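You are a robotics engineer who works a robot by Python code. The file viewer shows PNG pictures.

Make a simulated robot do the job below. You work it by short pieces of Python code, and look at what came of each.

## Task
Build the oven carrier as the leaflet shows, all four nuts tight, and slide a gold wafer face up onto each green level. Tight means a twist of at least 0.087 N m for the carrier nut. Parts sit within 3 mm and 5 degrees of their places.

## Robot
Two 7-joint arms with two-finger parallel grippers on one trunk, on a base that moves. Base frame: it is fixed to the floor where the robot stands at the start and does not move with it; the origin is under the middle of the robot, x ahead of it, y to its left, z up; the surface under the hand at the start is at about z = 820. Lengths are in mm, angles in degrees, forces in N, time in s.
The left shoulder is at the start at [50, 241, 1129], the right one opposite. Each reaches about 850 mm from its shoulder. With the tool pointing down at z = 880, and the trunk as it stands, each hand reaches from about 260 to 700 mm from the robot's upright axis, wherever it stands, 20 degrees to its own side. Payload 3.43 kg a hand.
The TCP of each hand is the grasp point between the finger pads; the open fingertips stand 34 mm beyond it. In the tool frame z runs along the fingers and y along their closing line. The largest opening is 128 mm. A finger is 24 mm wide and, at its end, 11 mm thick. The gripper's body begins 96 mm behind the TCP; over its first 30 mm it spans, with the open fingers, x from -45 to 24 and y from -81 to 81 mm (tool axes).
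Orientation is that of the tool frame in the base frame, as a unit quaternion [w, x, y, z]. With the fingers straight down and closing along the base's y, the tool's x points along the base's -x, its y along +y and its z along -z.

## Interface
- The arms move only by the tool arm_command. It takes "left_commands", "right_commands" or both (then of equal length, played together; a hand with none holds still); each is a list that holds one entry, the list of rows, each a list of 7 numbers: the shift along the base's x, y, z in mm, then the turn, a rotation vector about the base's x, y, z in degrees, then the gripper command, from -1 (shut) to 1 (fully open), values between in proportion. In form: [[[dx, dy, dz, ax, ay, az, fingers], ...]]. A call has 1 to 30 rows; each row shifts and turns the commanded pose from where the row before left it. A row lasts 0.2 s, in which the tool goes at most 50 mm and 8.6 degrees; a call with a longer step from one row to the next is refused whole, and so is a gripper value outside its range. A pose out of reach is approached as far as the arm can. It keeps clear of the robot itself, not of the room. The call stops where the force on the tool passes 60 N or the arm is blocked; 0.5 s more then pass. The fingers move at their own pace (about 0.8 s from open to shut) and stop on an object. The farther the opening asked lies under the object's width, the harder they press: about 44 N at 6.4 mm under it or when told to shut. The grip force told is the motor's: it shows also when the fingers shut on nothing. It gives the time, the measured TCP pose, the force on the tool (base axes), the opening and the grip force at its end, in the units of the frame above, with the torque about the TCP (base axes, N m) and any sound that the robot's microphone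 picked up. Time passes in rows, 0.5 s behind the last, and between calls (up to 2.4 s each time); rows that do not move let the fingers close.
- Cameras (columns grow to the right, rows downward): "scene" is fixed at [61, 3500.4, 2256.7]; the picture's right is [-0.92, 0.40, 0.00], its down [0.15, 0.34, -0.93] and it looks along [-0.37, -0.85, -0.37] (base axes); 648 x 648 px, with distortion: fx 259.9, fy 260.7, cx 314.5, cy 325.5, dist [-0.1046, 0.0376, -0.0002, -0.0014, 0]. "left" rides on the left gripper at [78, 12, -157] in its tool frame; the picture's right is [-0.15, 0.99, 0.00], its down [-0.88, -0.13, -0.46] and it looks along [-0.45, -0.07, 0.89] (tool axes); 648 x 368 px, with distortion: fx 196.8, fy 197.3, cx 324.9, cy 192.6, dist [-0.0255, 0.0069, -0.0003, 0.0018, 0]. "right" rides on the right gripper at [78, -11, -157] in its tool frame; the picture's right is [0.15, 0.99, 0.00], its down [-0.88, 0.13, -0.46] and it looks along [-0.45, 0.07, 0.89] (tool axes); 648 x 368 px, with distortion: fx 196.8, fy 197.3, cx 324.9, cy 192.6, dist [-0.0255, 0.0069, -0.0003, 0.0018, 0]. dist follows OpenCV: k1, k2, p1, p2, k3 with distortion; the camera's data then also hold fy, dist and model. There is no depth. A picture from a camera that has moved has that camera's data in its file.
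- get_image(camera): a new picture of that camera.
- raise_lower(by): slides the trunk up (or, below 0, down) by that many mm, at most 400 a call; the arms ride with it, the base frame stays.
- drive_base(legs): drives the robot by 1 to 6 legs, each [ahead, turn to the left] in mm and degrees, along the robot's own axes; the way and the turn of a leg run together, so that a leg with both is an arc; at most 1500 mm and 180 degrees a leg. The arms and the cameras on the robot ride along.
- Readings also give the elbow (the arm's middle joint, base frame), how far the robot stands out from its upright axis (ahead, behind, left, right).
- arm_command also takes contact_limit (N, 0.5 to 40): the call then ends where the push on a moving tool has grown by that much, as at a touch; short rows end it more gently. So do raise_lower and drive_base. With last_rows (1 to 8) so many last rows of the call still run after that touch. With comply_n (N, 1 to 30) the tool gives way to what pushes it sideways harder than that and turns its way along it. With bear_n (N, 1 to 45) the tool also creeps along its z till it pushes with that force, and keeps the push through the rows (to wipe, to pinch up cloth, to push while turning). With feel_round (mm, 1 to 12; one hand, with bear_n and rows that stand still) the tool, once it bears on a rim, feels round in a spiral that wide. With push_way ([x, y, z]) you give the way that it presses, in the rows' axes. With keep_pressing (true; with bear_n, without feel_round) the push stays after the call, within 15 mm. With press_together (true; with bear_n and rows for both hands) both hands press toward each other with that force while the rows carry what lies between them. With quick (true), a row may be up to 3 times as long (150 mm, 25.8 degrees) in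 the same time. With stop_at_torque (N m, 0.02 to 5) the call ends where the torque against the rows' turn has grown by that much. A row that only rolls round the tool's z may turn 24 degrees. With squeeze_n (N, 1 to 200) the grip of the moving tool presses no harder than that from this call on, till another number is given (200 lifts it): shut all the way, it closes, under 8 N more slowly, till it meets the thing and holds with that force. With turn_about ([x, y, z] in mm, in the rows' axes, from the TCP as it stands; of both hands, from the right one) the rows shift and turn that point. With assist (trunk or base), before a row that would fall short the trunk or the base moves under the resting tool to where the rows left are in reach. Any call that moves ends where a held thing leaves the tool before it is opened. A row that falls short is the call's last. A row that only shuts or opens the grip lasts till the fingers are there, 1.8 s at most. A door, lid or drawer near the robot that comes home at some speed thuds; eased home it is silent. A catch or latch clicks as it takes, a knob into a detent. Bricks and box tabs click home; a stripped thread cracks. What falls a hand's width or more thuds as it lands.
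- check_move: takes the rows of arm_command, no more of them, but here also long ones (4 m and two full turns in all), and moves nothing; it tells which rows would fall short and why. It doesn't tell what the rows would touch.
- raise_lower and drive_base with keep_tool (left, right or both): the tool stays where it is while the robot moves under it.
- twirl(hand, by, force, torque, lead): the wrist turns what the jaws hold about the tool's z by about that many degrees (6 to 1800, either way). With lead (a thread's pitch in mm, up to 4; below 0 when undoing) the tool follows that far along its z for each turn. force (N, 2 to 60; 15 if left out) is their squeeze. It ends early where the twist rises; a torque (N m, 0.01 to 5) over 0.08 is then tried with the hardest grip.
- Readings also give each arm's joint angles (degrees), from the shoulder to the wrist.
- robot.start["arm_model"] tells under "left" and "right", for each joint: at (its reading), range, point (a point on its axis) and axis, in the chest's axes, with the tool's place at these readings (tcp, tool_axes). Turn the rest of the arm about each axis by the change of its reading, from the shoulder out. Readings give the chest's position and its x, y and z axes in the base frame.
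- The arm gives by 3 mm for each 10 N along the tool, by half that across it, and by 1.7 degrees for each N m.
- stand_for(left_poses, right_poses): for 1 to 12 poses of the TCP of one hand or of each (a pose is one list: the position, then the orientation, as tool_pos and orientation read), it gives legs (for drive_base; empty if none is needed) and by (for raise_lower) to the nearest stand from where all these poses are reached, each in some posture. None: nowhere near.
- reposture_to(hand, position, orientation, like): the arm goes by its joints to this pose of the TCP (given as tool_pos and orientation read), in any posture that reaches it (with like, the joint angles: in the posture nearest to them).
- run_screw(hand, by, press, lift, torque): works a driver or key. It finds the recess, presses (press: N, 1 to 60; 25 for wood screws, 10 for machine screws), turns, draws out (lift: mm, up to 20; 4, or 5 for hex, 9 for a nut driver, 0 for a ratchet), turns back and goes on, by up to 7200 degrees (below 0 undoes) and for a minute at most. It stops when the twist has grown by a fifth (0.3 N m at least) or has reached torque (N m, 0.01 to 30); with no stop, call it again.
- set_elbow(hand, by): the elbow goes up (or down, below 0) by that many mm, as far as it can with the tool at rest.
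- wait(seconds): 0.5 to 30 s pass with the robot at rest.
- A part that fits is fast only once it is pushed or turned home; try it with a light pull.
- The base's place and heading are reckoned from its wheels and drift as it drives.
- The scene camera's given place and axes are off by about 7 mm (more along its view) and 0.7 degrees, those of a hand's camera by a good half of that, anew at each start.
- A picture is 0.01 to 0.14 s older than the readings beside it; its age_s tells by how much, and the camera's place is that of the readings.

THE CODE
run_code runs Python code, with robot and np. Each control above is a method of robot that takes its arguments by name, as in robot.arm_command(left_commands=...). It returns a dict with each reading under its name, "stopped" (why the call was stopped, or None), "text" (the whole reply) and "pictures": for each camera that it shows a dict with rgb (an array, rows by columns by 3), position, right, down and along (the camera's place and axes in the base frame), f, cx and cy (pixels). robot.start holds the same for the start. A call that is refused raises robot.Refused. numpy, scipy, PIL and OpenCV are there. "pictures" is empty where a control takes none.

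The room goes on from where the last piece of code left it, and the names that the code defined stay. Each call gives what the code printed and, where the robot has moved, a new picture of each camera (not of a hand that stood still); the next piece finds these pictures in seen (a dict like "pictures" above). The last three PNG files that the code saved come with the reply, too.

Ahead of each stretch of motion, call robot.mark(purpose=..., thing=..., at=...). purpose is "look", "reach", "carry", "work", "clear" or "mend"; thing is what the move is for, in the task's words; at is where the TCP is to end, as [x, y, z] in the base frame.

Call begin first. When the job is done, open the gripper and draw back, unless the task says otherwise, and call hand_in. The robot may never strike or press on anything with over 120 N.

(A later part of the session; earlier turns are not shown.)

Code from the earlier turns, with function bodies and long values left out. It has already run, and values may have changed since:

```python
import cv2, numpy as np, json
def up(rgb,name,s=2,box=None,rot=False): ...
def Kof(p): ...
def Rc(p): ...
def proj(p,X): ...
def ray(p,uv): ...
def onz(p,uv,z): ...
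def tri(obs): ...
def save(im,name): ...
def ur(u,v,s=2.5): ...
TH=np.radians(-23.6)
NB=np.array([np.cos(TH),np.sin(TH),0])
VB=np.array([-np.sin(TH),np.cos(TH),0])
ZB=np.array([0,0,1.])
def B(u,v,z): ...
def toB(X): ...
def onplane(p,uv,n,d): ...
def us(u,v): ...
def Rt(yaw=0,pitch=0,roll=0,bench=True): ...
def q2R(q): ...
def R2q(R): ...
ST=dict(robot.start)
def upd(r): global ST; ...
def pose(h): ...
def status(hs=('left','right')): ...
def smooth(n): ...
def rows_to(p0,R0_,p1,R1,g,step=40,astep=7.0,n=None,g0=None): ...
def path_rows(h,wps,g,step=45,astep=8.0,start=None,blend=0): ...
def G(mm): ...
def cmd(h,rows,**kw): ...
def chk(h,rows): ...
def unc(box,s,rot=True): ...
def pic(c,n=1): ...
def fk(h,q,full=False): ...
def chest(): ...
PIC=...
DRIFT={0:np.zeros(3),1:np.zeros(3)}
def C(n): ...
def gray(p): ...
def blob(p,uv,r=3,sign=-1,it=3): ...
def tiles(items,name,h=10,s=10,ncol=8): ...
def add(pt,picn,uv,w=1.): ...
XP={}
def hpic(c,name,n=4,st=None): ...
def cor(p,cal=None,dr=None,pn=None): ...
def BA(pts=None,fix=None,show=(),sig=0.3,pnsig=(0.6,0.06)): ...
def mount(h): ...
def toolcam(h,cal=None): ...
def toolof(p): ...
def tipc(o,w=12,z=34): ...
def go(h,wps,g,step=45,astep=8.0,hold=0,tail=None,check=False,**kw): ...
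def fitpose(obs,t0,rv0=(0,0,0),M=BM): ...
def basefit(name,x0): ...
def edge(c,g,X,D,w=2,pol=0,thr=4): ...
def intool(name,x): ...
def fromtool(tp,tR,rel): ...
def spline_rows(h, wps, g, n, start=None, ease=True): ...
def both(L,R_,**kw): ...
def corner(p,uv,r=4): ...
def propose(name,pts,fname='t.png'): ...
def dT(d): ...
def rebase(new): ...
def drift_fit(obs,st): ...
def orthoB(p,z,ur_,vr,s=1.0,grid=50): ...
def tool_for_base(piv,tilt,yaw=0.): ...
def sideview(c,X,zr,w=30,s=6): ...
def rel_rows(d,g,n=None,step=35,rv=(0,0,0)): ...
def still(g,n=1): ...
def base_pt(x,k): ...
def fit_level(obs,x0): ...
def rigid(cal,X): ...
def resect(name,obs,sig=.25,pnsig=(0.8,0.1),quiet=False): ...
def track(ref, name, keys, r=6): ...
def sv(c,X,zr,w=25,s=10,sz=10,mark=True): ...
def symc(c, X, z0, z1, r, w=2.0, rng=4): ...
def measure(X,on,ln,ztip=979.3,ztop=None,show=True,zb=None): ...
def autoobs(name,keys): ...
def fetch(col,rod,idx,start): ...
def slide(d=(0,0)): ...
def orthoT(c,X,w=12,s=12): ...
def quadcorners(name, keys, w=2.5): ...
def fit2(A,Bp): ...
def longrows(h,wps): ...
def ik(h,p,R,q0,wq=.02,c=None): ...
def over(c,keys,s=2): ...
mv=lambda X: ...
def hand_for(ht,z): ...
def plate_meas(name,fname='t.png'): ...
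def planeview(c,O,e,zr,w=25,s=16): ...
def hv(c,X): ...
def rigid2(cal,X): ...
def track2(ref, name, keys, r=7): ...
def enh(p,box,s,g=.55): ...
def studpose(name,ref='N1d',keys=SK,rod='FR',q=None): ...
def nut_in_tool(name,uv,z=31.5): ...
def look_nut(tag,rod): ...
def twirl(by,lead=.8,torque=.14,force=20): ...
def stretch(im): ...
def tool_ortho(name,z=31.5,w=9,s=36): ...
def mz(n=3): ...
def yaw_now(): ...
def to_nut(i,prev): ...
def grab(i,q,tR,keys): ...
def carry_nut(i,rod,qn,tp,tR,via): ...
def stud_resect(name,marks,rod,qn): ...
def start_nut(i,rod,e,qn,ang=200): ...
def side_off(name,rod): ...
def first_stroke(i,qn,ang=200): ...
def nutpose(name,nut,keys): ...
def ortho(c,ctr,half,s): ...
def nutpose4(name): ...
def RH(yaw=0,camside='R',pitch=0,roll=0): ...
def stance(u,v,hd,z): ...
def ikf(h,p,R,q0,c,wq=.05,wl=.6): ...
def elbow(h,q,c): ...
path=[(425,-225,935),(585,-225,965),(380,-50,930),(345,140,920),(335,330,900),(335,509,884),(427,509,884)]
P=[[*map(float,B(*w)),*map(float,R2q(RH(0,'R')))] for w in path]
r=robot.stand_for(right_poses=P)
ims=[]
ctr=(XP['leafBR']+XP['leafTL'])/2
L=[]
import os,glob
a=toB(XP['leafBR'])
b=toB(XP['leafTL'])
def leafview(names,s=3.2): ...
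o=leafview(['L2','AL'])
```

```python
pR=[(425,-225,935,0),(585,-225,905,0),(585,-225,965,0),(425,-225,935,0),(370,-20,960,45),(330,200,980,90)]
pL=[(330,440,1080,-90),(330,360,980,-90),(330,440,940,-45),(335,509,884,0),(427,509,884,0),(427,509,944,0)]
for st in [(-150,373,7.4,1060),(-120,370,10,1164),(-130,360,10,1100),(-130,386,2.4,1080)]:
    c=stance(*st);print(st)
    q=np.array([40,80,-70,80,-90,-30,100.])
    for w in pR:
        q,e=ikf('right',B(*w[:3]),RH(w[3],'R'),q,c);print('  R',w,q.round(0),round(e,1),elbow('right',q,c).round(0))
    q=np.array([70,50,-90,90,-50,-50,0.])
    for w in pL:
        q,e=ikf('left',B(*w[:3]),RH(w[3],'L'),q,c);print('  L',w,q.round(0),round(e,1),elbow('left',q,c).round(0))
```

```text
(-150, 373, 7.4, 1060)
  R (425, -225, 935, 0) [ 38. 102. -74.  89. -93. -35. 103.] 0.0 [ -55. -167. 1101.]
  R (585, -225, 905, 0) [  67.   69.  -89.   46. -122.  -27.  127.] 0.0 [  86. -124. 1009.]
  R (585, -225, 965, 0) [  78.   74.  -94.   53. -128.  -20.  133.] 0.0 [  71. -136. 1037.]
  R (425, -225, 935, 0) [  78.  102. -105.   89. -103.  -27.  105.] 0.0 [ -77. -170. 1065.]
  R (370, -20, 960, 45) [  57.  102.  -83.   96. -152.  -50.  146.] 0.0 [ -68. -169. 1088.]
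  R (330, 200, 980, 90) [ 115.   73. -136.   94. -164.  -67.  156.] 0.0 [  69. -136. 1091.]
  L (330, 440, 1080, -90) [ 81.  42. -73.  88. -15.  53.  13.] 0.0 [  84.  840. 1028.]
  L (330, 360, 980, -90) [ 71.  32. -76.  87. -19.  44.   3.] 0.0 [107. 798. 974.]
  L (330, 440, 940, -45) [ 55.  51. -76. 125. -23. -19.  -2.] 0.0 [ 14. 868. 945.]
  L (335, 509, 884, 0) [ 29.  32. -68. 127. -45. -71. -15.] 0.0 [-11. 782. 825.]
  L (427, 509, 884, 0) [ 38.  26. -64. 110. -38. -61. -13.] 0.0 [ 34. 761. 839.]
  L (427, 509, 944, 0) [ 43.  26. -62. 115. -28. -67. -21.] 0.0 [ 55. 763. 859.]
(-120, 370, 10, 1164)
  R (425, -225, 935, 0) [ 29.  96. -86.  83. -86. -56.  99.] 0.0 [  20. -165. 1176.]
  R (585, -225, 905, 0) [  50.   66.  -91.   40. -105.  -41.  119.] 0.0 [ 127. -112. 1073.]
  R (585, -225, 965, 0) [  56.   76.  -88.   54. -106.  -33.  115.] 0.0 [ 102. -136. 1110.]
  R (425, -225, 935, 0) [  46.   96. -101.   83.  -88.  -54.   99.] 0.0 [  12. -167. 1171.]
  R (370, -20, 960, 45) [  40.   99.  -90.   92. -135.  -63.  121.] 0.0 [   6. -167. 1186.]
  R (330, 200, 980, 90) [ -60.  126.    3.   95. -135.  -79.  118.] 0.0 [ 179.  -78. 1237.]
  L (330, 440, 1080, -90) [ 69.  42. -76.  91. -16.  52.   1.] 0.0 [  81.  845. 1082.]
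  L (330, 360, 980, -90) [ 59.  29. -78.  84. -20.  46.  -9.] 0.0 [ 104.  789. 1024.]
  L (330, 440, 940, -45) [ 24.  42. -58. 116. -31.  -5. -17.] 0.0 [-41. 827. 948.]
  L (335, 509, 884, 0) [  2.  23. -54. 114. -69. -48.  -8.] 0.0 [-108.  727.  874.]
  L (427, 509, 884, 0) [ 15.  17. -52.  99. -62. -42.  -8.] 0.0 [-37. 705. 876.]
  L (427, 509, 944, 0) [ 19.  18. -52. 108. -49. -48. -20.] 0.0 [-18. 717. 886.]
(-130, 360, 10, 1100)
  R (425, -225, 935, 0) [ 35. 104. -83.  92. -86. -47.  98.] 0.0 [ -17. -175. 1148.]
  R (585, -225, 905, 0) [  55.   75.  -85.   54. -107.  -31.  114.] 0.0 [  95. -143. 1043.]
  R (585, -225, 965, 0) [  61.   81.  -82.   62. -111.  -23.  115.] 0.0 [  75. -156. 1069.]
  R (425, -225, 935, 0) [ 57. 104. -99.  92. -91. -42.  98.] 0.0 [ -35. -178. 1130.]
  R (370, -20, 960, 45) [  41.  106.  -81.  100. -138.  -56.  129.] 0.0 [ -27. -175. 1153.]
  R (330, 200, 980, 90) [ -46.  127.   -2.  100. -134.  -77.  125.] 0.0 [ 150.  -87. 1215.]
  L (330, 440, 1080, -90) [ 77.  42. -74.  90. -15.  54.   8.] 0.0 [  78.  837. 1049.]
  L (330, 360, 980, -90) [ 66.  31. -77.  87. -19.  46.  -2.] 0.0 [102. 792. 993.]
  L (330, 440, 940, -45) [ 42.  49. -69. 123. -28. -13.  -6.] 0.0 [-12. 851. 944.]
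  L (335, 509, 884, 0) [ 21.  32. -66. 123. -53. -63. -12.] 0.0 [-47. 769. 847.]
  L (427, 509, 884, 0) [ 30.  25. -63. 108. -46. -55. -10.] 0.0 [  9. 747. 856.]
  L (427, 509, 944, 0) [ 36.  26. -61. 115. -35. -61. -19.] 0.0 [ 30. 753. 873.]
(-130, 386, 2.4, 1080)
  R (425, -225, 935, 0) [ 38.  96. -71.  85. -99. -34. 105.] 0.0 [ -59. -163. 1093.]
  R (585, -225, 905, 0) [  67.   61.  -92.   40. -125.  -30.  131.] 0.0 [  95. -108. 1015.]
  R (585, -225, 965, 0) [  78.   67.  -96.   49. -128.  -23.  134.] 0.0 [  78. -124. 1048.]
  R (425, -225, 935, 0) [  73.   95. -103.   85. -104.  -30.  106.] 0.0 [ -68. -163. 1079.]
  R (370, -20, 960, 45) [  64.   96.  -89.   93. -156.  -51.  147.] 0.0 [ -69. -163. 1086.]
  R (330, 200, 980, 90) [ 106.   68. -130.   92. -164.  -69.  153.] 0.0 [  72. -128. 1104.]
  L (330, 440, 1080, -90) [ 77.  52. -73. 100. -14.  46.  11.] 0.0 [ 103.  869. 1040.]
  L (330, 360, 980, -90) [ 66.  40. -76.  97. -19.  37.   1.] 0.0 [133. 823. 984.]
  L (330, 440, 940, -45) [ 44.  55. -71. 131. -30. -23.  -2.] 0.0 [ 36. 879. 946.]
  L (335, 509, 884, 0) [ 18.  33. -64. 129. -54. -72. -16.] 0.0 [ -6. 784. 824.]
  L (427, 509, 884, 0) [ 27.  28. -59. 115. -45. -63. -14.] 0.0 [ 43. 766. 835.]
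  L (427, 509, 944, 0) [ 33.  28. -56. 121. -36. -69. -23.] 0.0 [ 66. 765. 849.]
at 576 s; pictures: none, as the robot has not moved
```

```python
p,R=pose('left')
robot.mark(purpose='clear',thing='nut 4',at=list(map(float,p+[0,0,70])))
r=cmd('left',spline_rows('left',[(p+[0,0,70],R)],G(16.5),5));status(['left'])
hpic('left','W0L',4)
if not r['stopped']:
    robot.mark(purpose='reach',thing='gold wafer 1 in the cassette (step back for room)',at=list(map(float,B(250,240,920))))
    r=upd(robot.drive_base(legs=[[-266,7.2]]));status()
    STN=3;DRIFT[3]=np.zeros(3)
    hpic('left','W1L',8);hpic('right','W1R',8)
    print(toB(np.r_[ST['robot x, y, heading'][:2],0]),ST['robot x, y, heading'][2]-np.degrees(TH))
    up(PIC['W1L']['rgb'],'l.png',2);up(PIC['W1R']['rgb'],'r.png',2)
```

```text
left B [ 482.29  592.11 1078.  ] z [-0. -0. -1.] x [-0.93  0.36  0.  ] F [-0.37 -0.16  0.8 ] M [-0.01, 0.02, -0.05] open 16.5 gf 0.1 q [88.9, 43.5, -59.6, 121.7, -74.1, 115.4, -122.1]
t 577.4 stopped None base [292.6, 306.7, -21.2] chest [291.3, 305.7, 1173.7]
left B [ 197.43  604.93 1078.  ] z [ 0. -0. -1.] x [-0.97  0.23 -0.  ] F [-0.93 -0.62 -0.4 ] M [0.0, 0.01, -0.04] open 16.5 gf 0.0 q [88.8, 43.5, -59.5, 121.7, -74.1, 115.4, -122.1]
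right B [261.99 316.02 918.7 ] z [-0.07  0.54 -0.84] x [-0.99 -0.14 -0.01] F [-0.48 -0.65 -0.2 ] M [0.0, -0.02, 0.0] open 8.0 gf 0.1 q [86.7, 62.6, -98.4, 127.4, -83.4, 51.8, -118.2]
t 579.5 stopped None base [46.1, 380.5, -13.3] chest [46.2, 381.4, 1174.6]
[-110.09  367.13    0.  ] 10.3
at 580 s; pictures: scene, right, left, l.png, r.png
```

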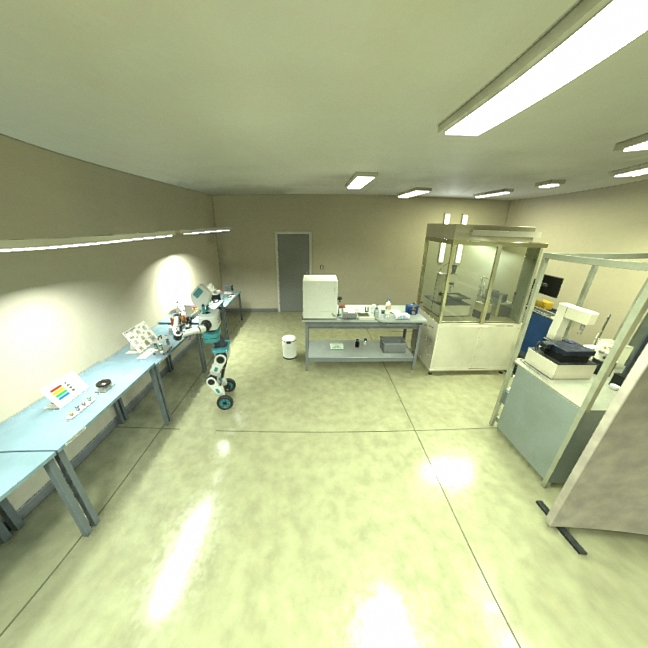

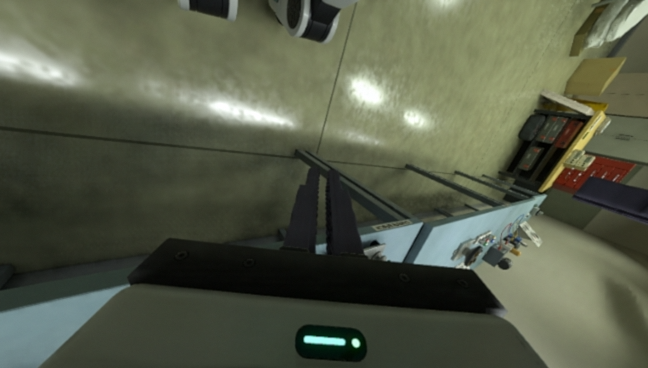

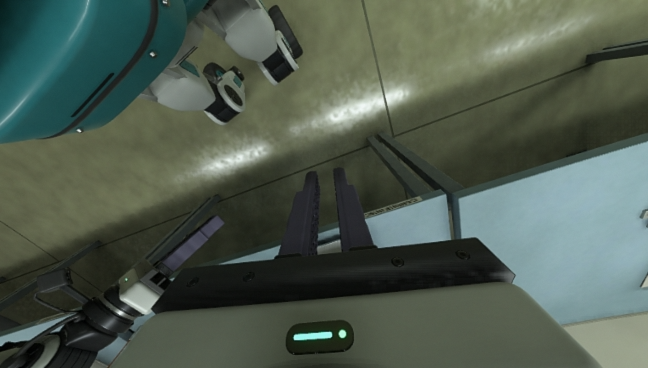

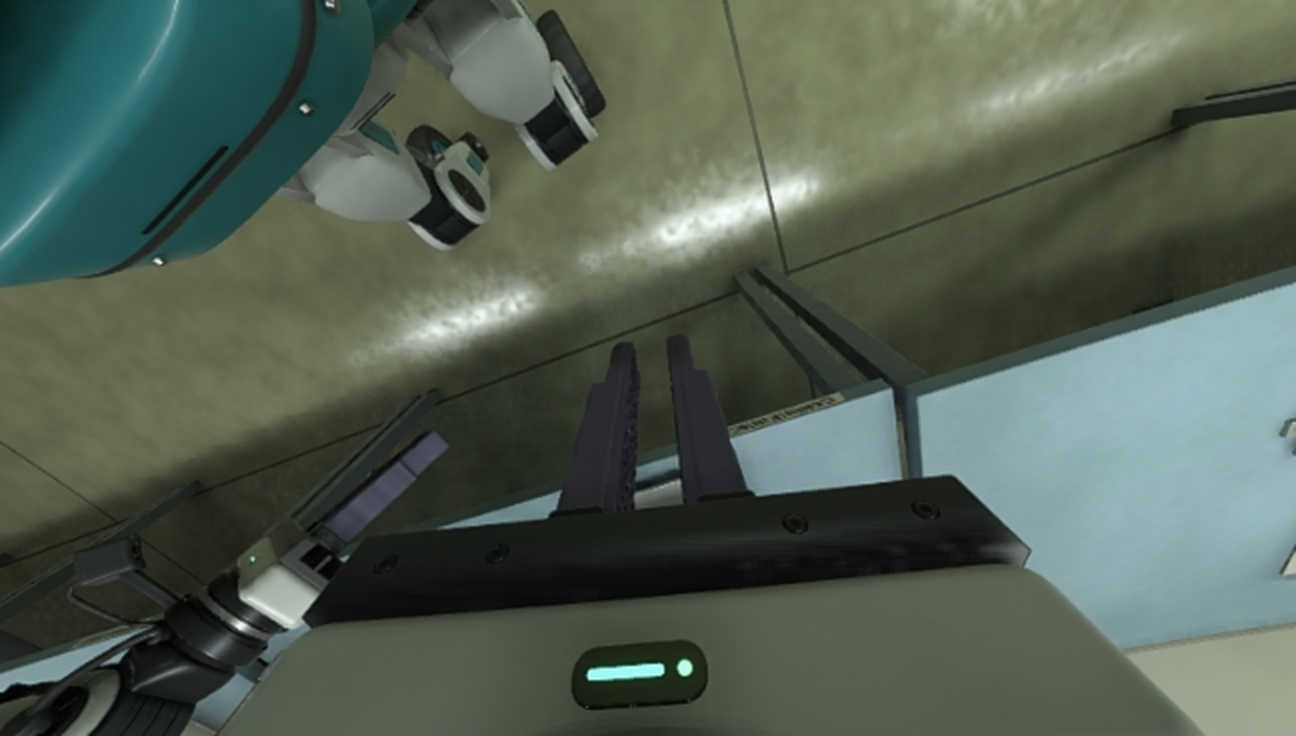

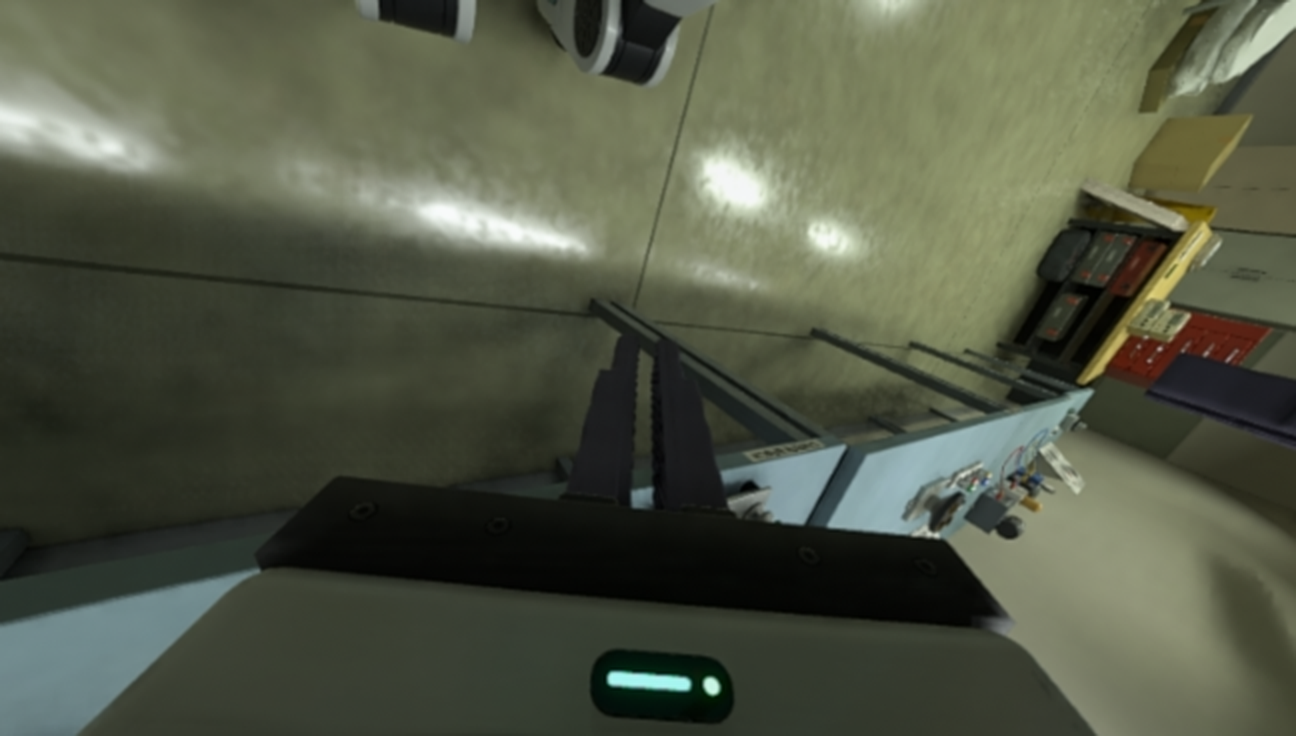

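```python
c=chest();q0=np.array(ST['right_joint angles'])
tgt=B(440,-225,985)
for seed in ([50,96,-101,83,90,50,-80],[70,90,-110,83,90,50,-80],[30,90,-80,83,90,50,-80]):
    q,e=ikf('right',tgt,RH(0,'R'),np.array(seed,float),c,wq=.2);print(q.round(),e,elbow('right',q,c).round())
qT,e=ikf('right',tgt,RH(0,'R'),np.array([55,94,-101,83,90,50,-80.]),c,wq=.2)
for s in np.linspace(0,1,9):
    q=q0+(qT-q0)*s;a,b=fk('right',q);P=c[0]+c[1]@a;Rr=c[1]@b
    print(round(s,2),toB(P).round(),'z',toB(Rr[:,2]).round(2),'x',toB(Rr[:,0]).round(2),elbow('right',q,c).round())
q=qT
for w in [(585,-225,905,0),(585,-225,965,0),(425,-225,935,0),(370,-20,960,45),(330,200,980,90),(300,250,980,90)]:
    q,e=ikf('right',B(*w[:3]),RH(w[3],'R'),q,c,wq=.2);print('  R',w,q.round(0),round(e,1),elbow('right',q,c).round(0))
```

```text
[ 51. 102. -99.  88.  90.  47. -81.] 0.00764325333864105 [   1. -169. 1200.]
[  66.  103. -110.   88.   86.   44.  -80.] 0.015055823802176665 [ -11. -171. 1188.]
[ 29. 102. -83.  88.  94.  52. -80.] 0.010019276763895874 [  18. -166. 1214.]
0.0 [262. 316. 920.] z [-0.07  0.54 -0.84] x [-0.99 -0.14 -0.01] [ 187.  -94. 1163.]
0.12 [239. 304. 921.] z [-0.25  0.65 -0.72] x [-0.89  0.14  0.44] [ 165. -111. 1154.]
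0.25 [241. 295. 939.] z [-0.3   0.8  -0.52] x [-0.54  0.3   0.78] [ 141. -126. 1149.]
0.38 [272. 276. 964.] z [-0.19  0.93 -0.3 ] x [-0.07  0.29  0.95] [ 117. -139. 1148.]
0.5 [326. 235. 983.] z [ 0.06  0.99 -0.12] x [0.36 0.09 0.93] [  92. -150. 1151.]
0.62 [387. 162. 991.] z [ 0.39  0.92 -0.  ] x [ 0.61 -0.25  0.75] [  67. -159. 1157.]
0.75 [437.  56. 989.] z [0.7  0.72 0.04] x [ 0.61 -0.62  0.5 ] [  43. -165. 1167.]
0.88 [459. -78. 984.] z [0.92 0.39 0.03] x [ 0.37 -0.9   0.23] [  20. -169. 1181.]
1.0 [ 440. -225.  985.] z [1. 0. 0.] x [ 0. -1.  0.] [  -1. -170. 1198.]
  R (585, -225, 905, 0) [  54.   67. -102.   42.   84.   45.  -65.] 0.1 [ 139. -115. 1090.]
  R (585, -225, 965, 0) [  61.   77. -100.   56.   81.   37.  -68.] 0.0 [ 112. -139. 1128.]
  R (425, -225, 935, 0) [  54.   96. -111.   83.   92.   56.  -81.] 0.0 [  21. -169. 1178.]
  R (370, -20, 960, 45) [  50.   99. -101.   93.   44.   63.  -60.] 0.1 [  12. -169. 1191.]
  R (330, 200, 980, 90) [ 66.  80. -99.  97.   8.  65. -36.] 0.0 [ 101. -145. 1141.]
  R (300, 250, 980, 90) [ 64.  80. -99. 107.   9.  54. -39.] 0.0 [ 101. -145. 1139.]
at 580 s; pictures: none, as the robot has not moved
```

```python
robot.mark(purpose='reach',thing='gold wafer 1 in the cassette',at=list(map(float,B(585,-225,965))))
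r=upd(robot.reposture_to(hand='right',position=list(map(float,tgt)),orientation=list(map(float,R2q(RH(0,'R')))),like=list(map(float,qT))));status(['right'])
hpic('right','W2R',10)
def upr(name,file,s=2,box=None,side='R'):
    im=PIC[name]['rgb'].astype(np.uint8)
    if box: im=im[box[1]:box[3],box[0]:box[2]]
    im=cv2.resize(im,None,fx=s,fy=s,interpolation=cv2.INTER_CUBIC);im=np.rot90(im,-1 if side=='R' else 1)
    if file: save(np.ascontiguousarray(im),file)
    return im
_=upr('W2R','r.png',2);_=upr('W2R','s.png',7,(270,100,440,270))
```

```text
right B [ 439.26 -224.85  985.7 ] z [1. 0. 0.] x [ 0. -1. -0.] F [-0.62  0.93 -0.2 ] M [-0.01, 0.03, 0.02] open 8.0 gf 0.1 q [52.1, 101.9, -100.0, 87.9, 88.9, 47.3, -80.4]
t 584.4 stopped None base [45.6, 380.6, -13.3] chest [45.6, 379.4, 1173.6]
at 584 s; pictures: scene, right, r.png, s.png
```

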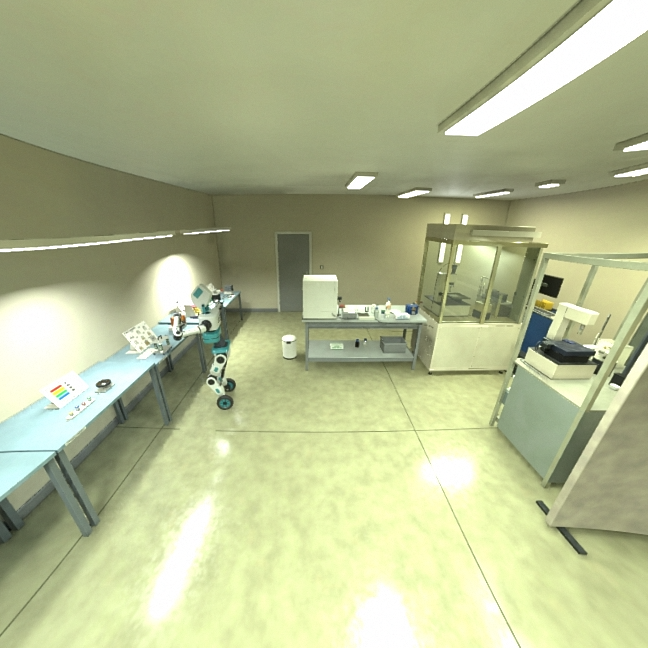

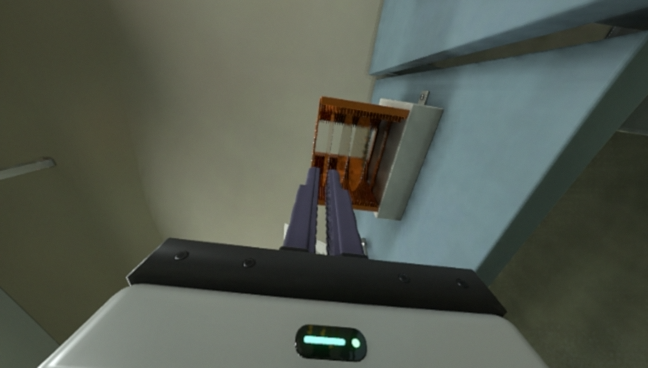

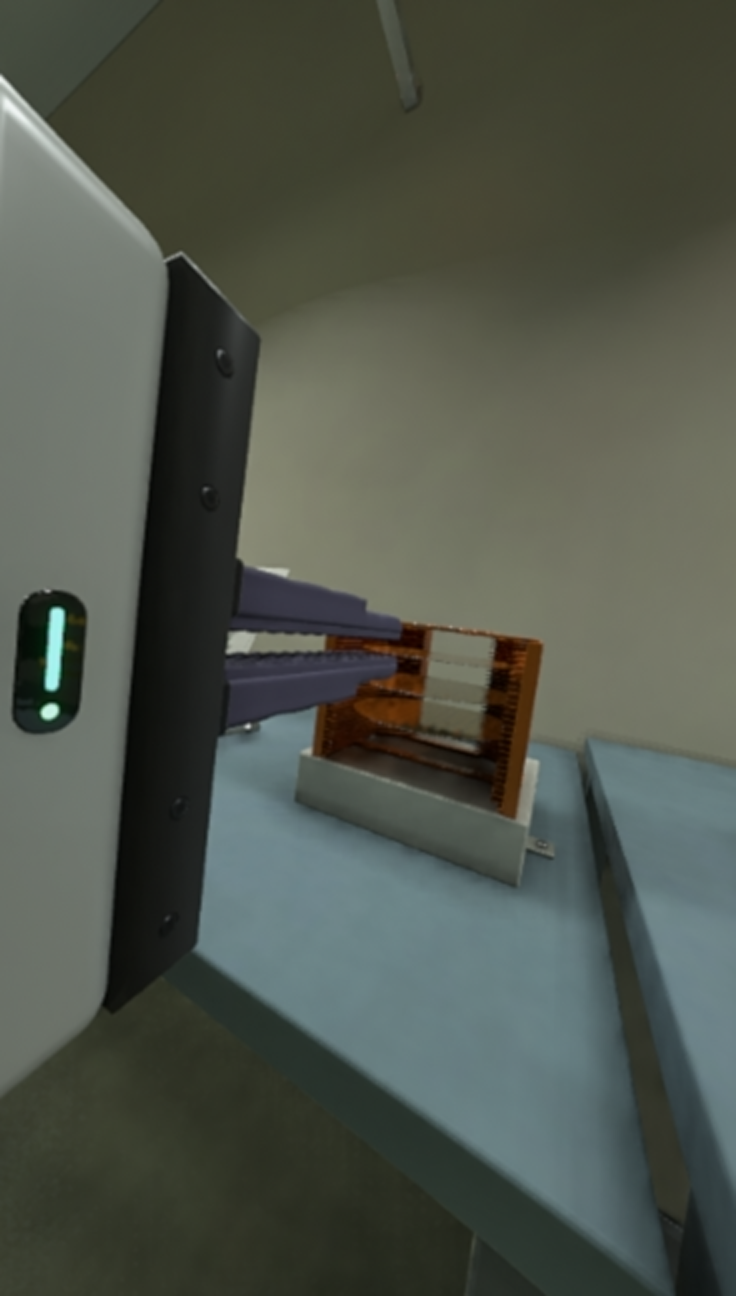

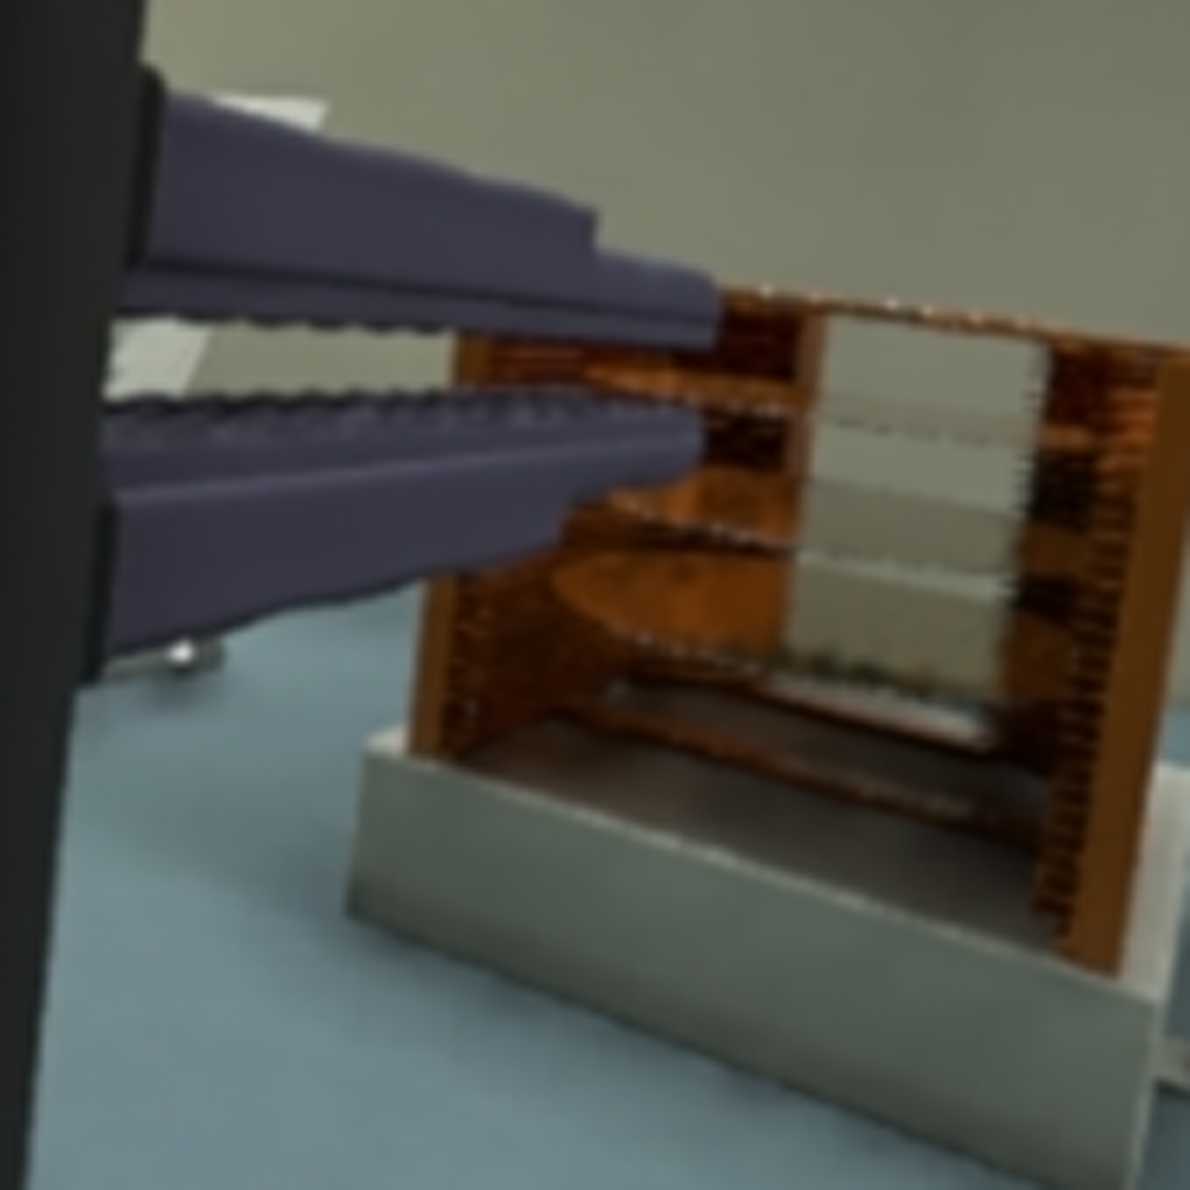

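```python
print({k:toB(XP[k]).round(1) for k in ['plRL','plFL','casTR','casTL','casFL','tab']})
def front(name,u,vr,zr,s=5,gam=.6,grid=True):
    c=C(name);Z,V=np.meshgrid(np.arange(zr[1],zr[0],-1/s),np.arange(vr[1],vr[0],-1/s),indexing='ij')
    W=u*NB+V[...,None]*VB+Z[...,None]*ZB
    uv=np.nan_to_num(proj(c,W),nan=-10).astype(np.float32)
    im=cv2.remap(c['rgb'].astype(np.uint8),uv[...,0],uv[...,1],cv2.INTER_CUBIC);im=(255*(im/255.)**gam).astype(np.uint8)
    if grid:
        for z in np.arange(np.ceil(zr[0]/10)*10,zr[1],10):
            r=int((zr[1]-z)*s);cv2.putText(im,str(int(z)),(2,r+4),0,.4,(0,255,255));im[min(r,im.shape[0]-1),30::12]=(0,255,255)
        for v in np.arange(np.ceil(vr[0]/20)*20,vr[1],20):
            x=int((vr[1]-v)*s);cv2.putText(im,str(int(v)),(x-14,12),0,.4,(0,255,255));im[16::12,min(x,im.shape[1]-1)]=(0,255,255)
    return im
print(B(1,0,0),NB)
save(front('W2R',590,(-350,-100),(805,1020)),'r.png')
c=C('W2R');print(toB(c['position']))
```

```text
{'plRL': array([ 766.1, -111.5,  871.5]), 'plFL': array([ 590.7, -112.9,  868.4]), 'casTR': array([ 731.3, -264.1, 1002.7]), 'casTL': array([ 731.1, -183.7, 1002.4]), 'casFL': array([ 589.7, -127.9,  997.9]), 'tab': array([664.6, -98.9, 825.2])}
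[ 0.92 -0.4   0.  ] [ 0.92 -0.4   0.  ]
[ 281.   -307.13  992.08]
at 584 s; pictures: r.png
```

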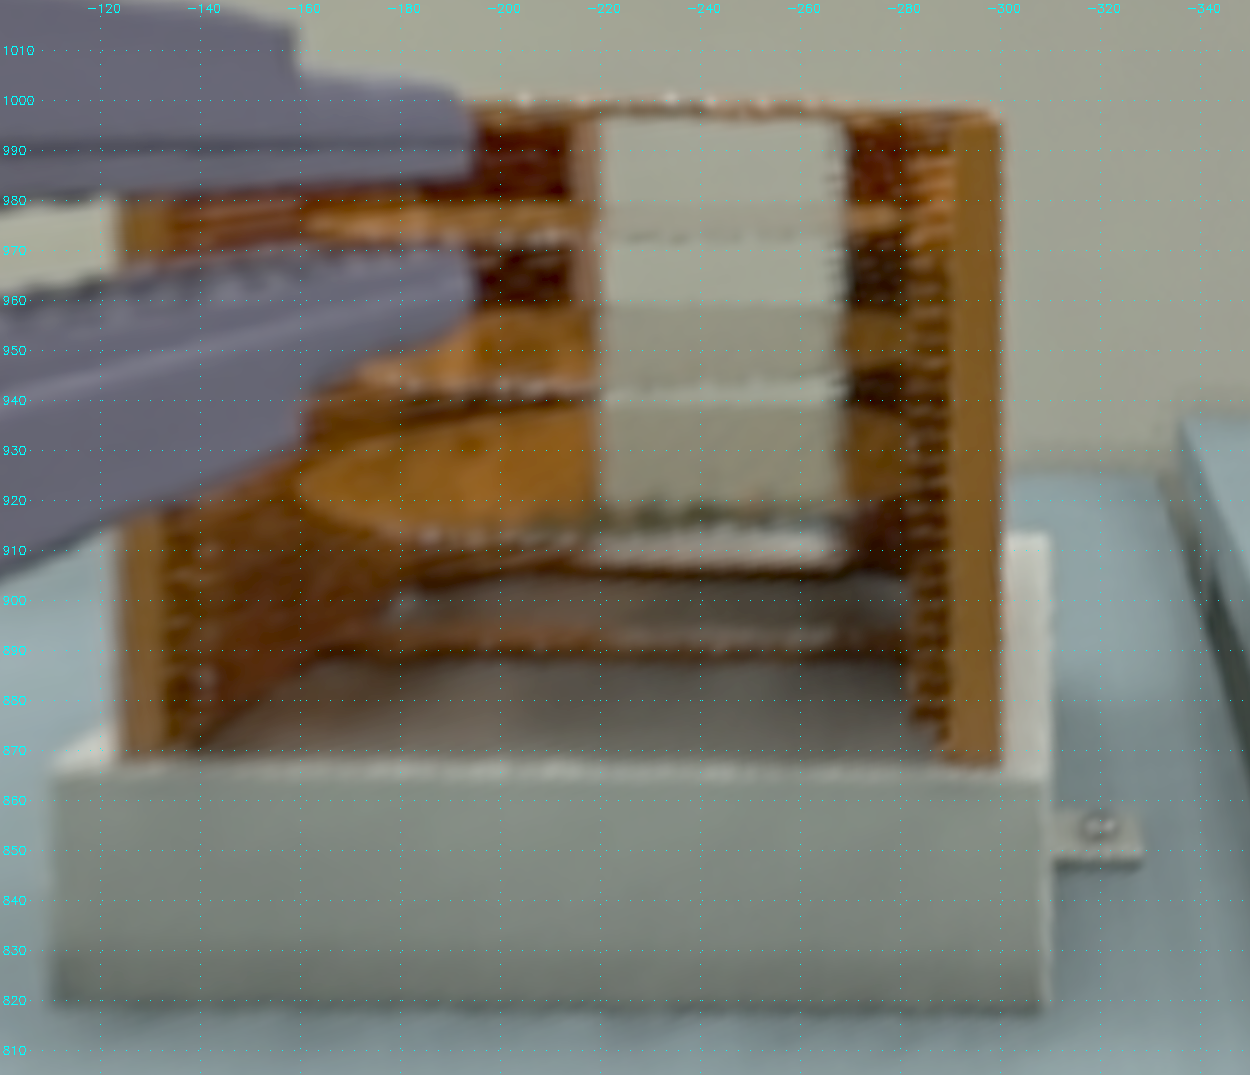

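```python
tp,tR=toolof(PIC['W2R']);print(toB(tp),mount('right')[0],mount('left')[0])
def orthog(name,ur,vr,z,s=5,gam=.7,circ=None,grid=True):
    c=C(name);U,V=np.meshgrid(np.arange(ur[1],ur[0],-1/s),np.arange(vr[1],vr[0],-1/s),indexing='ij')
    W=U[...,None]*NB+V[...,None]*VB+z*ZB
    uv=np.nan_to_num(proj(c,W),nan=-10).astype(np.float32)
    im=cv2.remap(c['rgb'].astype(np.uint8),uv[...,0],uv[...,1],cv2.INTER_CUBIC);im=(255*(im/255.)**gam).astype(np.uint8)
    if grid:
        for u in np.arange(np.ceil(ur[0]/10)*10,ur[1],10):
            r=int((ur[1]-u)*s);cv2.putText(im,str(int(u)),(2,r+4),0,.35,(0,255,255));im[min(r,im.shape[0]-1),30:38]=(0,255,255)
        for v in np.arange(np.ceil(vr[0]/20)*20,vr[1],20):
            x=int((vr[1]-v)*s);cv2.putText(im,str(int(v)),(x-14,12),0,.35,(0,255,255));im[16:24,min(x,im.shape[1]-1)]=(0,255,255)
    if circ is not None:
        for a in np.arange(0,360,4):
            x=int((vr[1]-circ[1]-75*np.sin(np.radians(a)))*s);y=int((ur[1]-circ[0]-75*np.cos(np.radians(a)))*s)
            if 0<=x<im.shape[1] and 0<=y<im.shape[0]: cv2.circle(im,(x,y),1,(255,0,255),-1)
    return im
ims=[orthog(n,(560,640),(-310,-110),973,3.5,circ=(659,-214)) for n in ['AL','AR','R5','P0R']]
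ims2=[orthog(n,(560,640),(-310,-110),999,3.5) for n in ['AL','AR']]
save(np.vstack([np.hstack(ims[:2]),np.hstack(ims[2:]),np.hstack(ims2)]),'r.png')
save(np.hstack([orthog('W2R',(560,760),(-310,-110),z,3.5,circ=(659,-212)) for z in (912,942)]),'s.png')
```

```text
[ 440.08 -226.45  984.17] [  78.   -11.5 -157. ] [  78.    11.5 -157. ]
at 584 s; pictures: r.png, s.png
```

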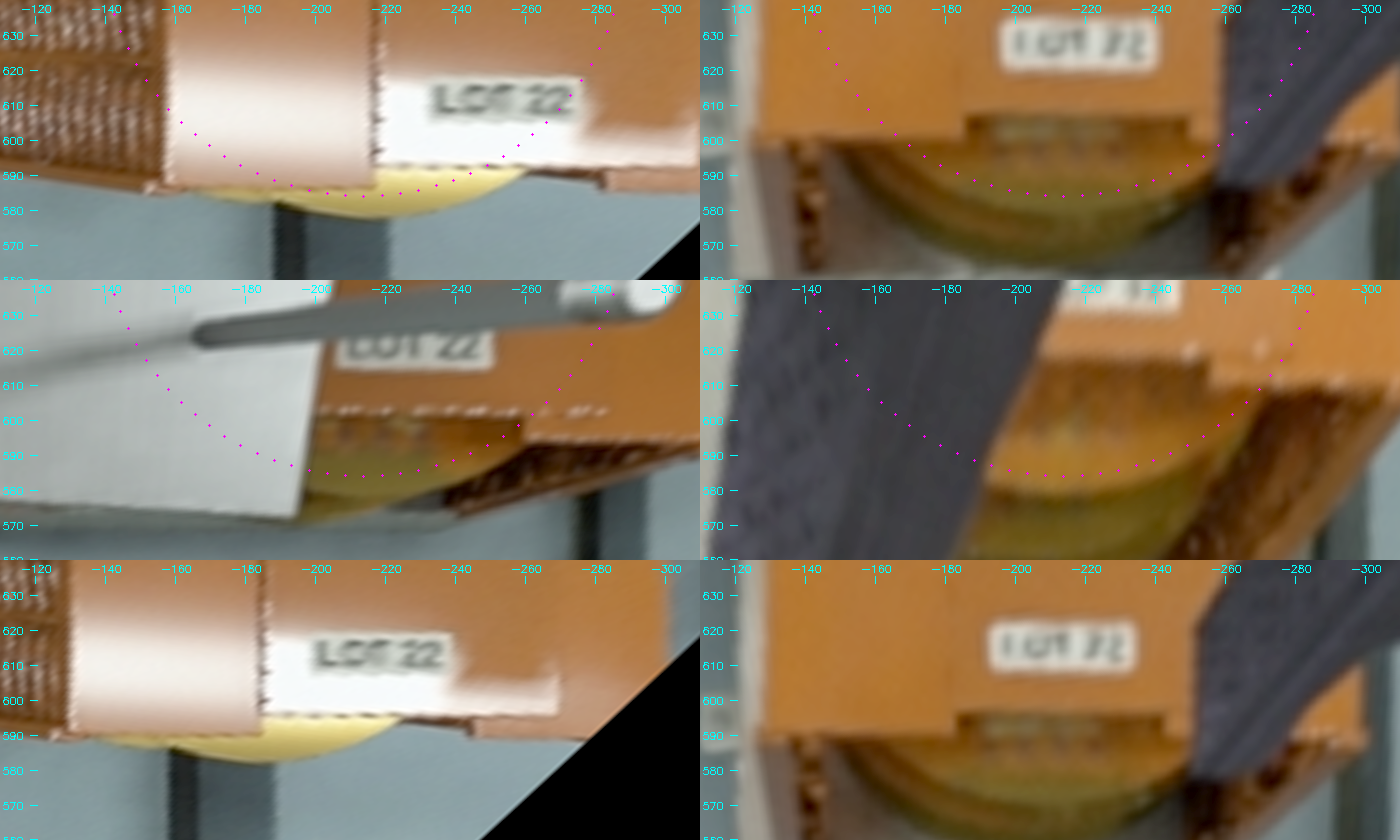

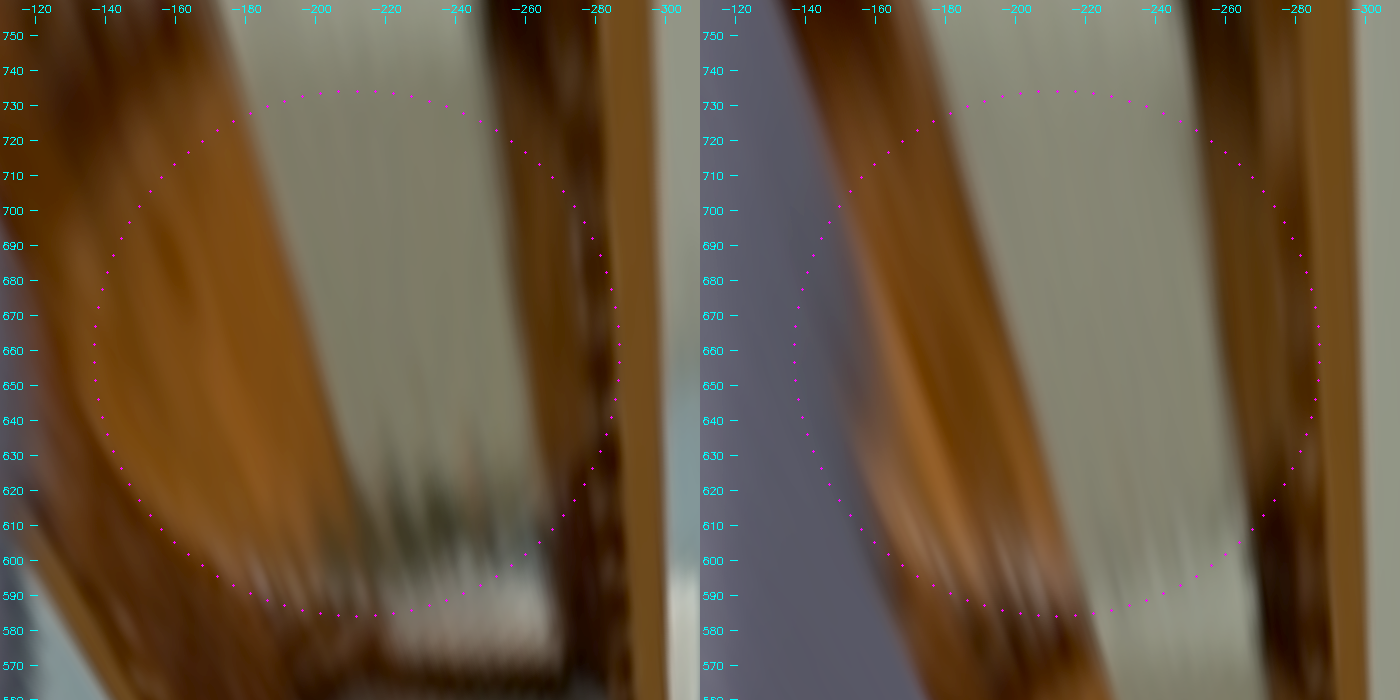

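```python
RR_=RH(0,'R');CMD={'right':(tgt.copy(),RR_)}
def go(h,wps,g,n=None,extra=2,**kw):
    rows=spline_rows(h,wps,g,n,start=CMD[h]);rows+=still(rows[-1][6],extra)
    r=cmd(h,rows,**kw)
    CMD[h]=(np.array(wps[-1][0],float),wps[-1][1]) if not r['stopped'] else pose(h)
    status([h]);return r
r=go('right',[(B(521,-212,973.5),RR_)],G(11.5),5)
hpic('right','W3R',12);tp,tR=toolof(PIC['W3R']);print(toB(tp),toB(C('W3R')['position']))
save(front('W3R',590,(-330,-100),(850,1020),6),'r.png');_=upr('W3R','s.png',7,(270,70,440,270))
```

```text
right B [ 520.88 -211.34  972.6 ] z [1. 0. 0.] x [ 0. -1. -0.] F [-0.6  -0.37  0.4 ] M [-0.01, 0.0, 0.0] open 11.9 gf 0.1 q [55.9, 90.2, -95.5, 76.6, 89.3, 39.0, -80.8]
t 586.2 stopped None base [45.6, 380.6, -13.3] chest [46.0, 379.9, 1167.5]
[ 521.06 -212.71  972.79] [ 361.92 -293.27  980.58]
at 586 s; pictures: scene, right, r.png, s.png
```

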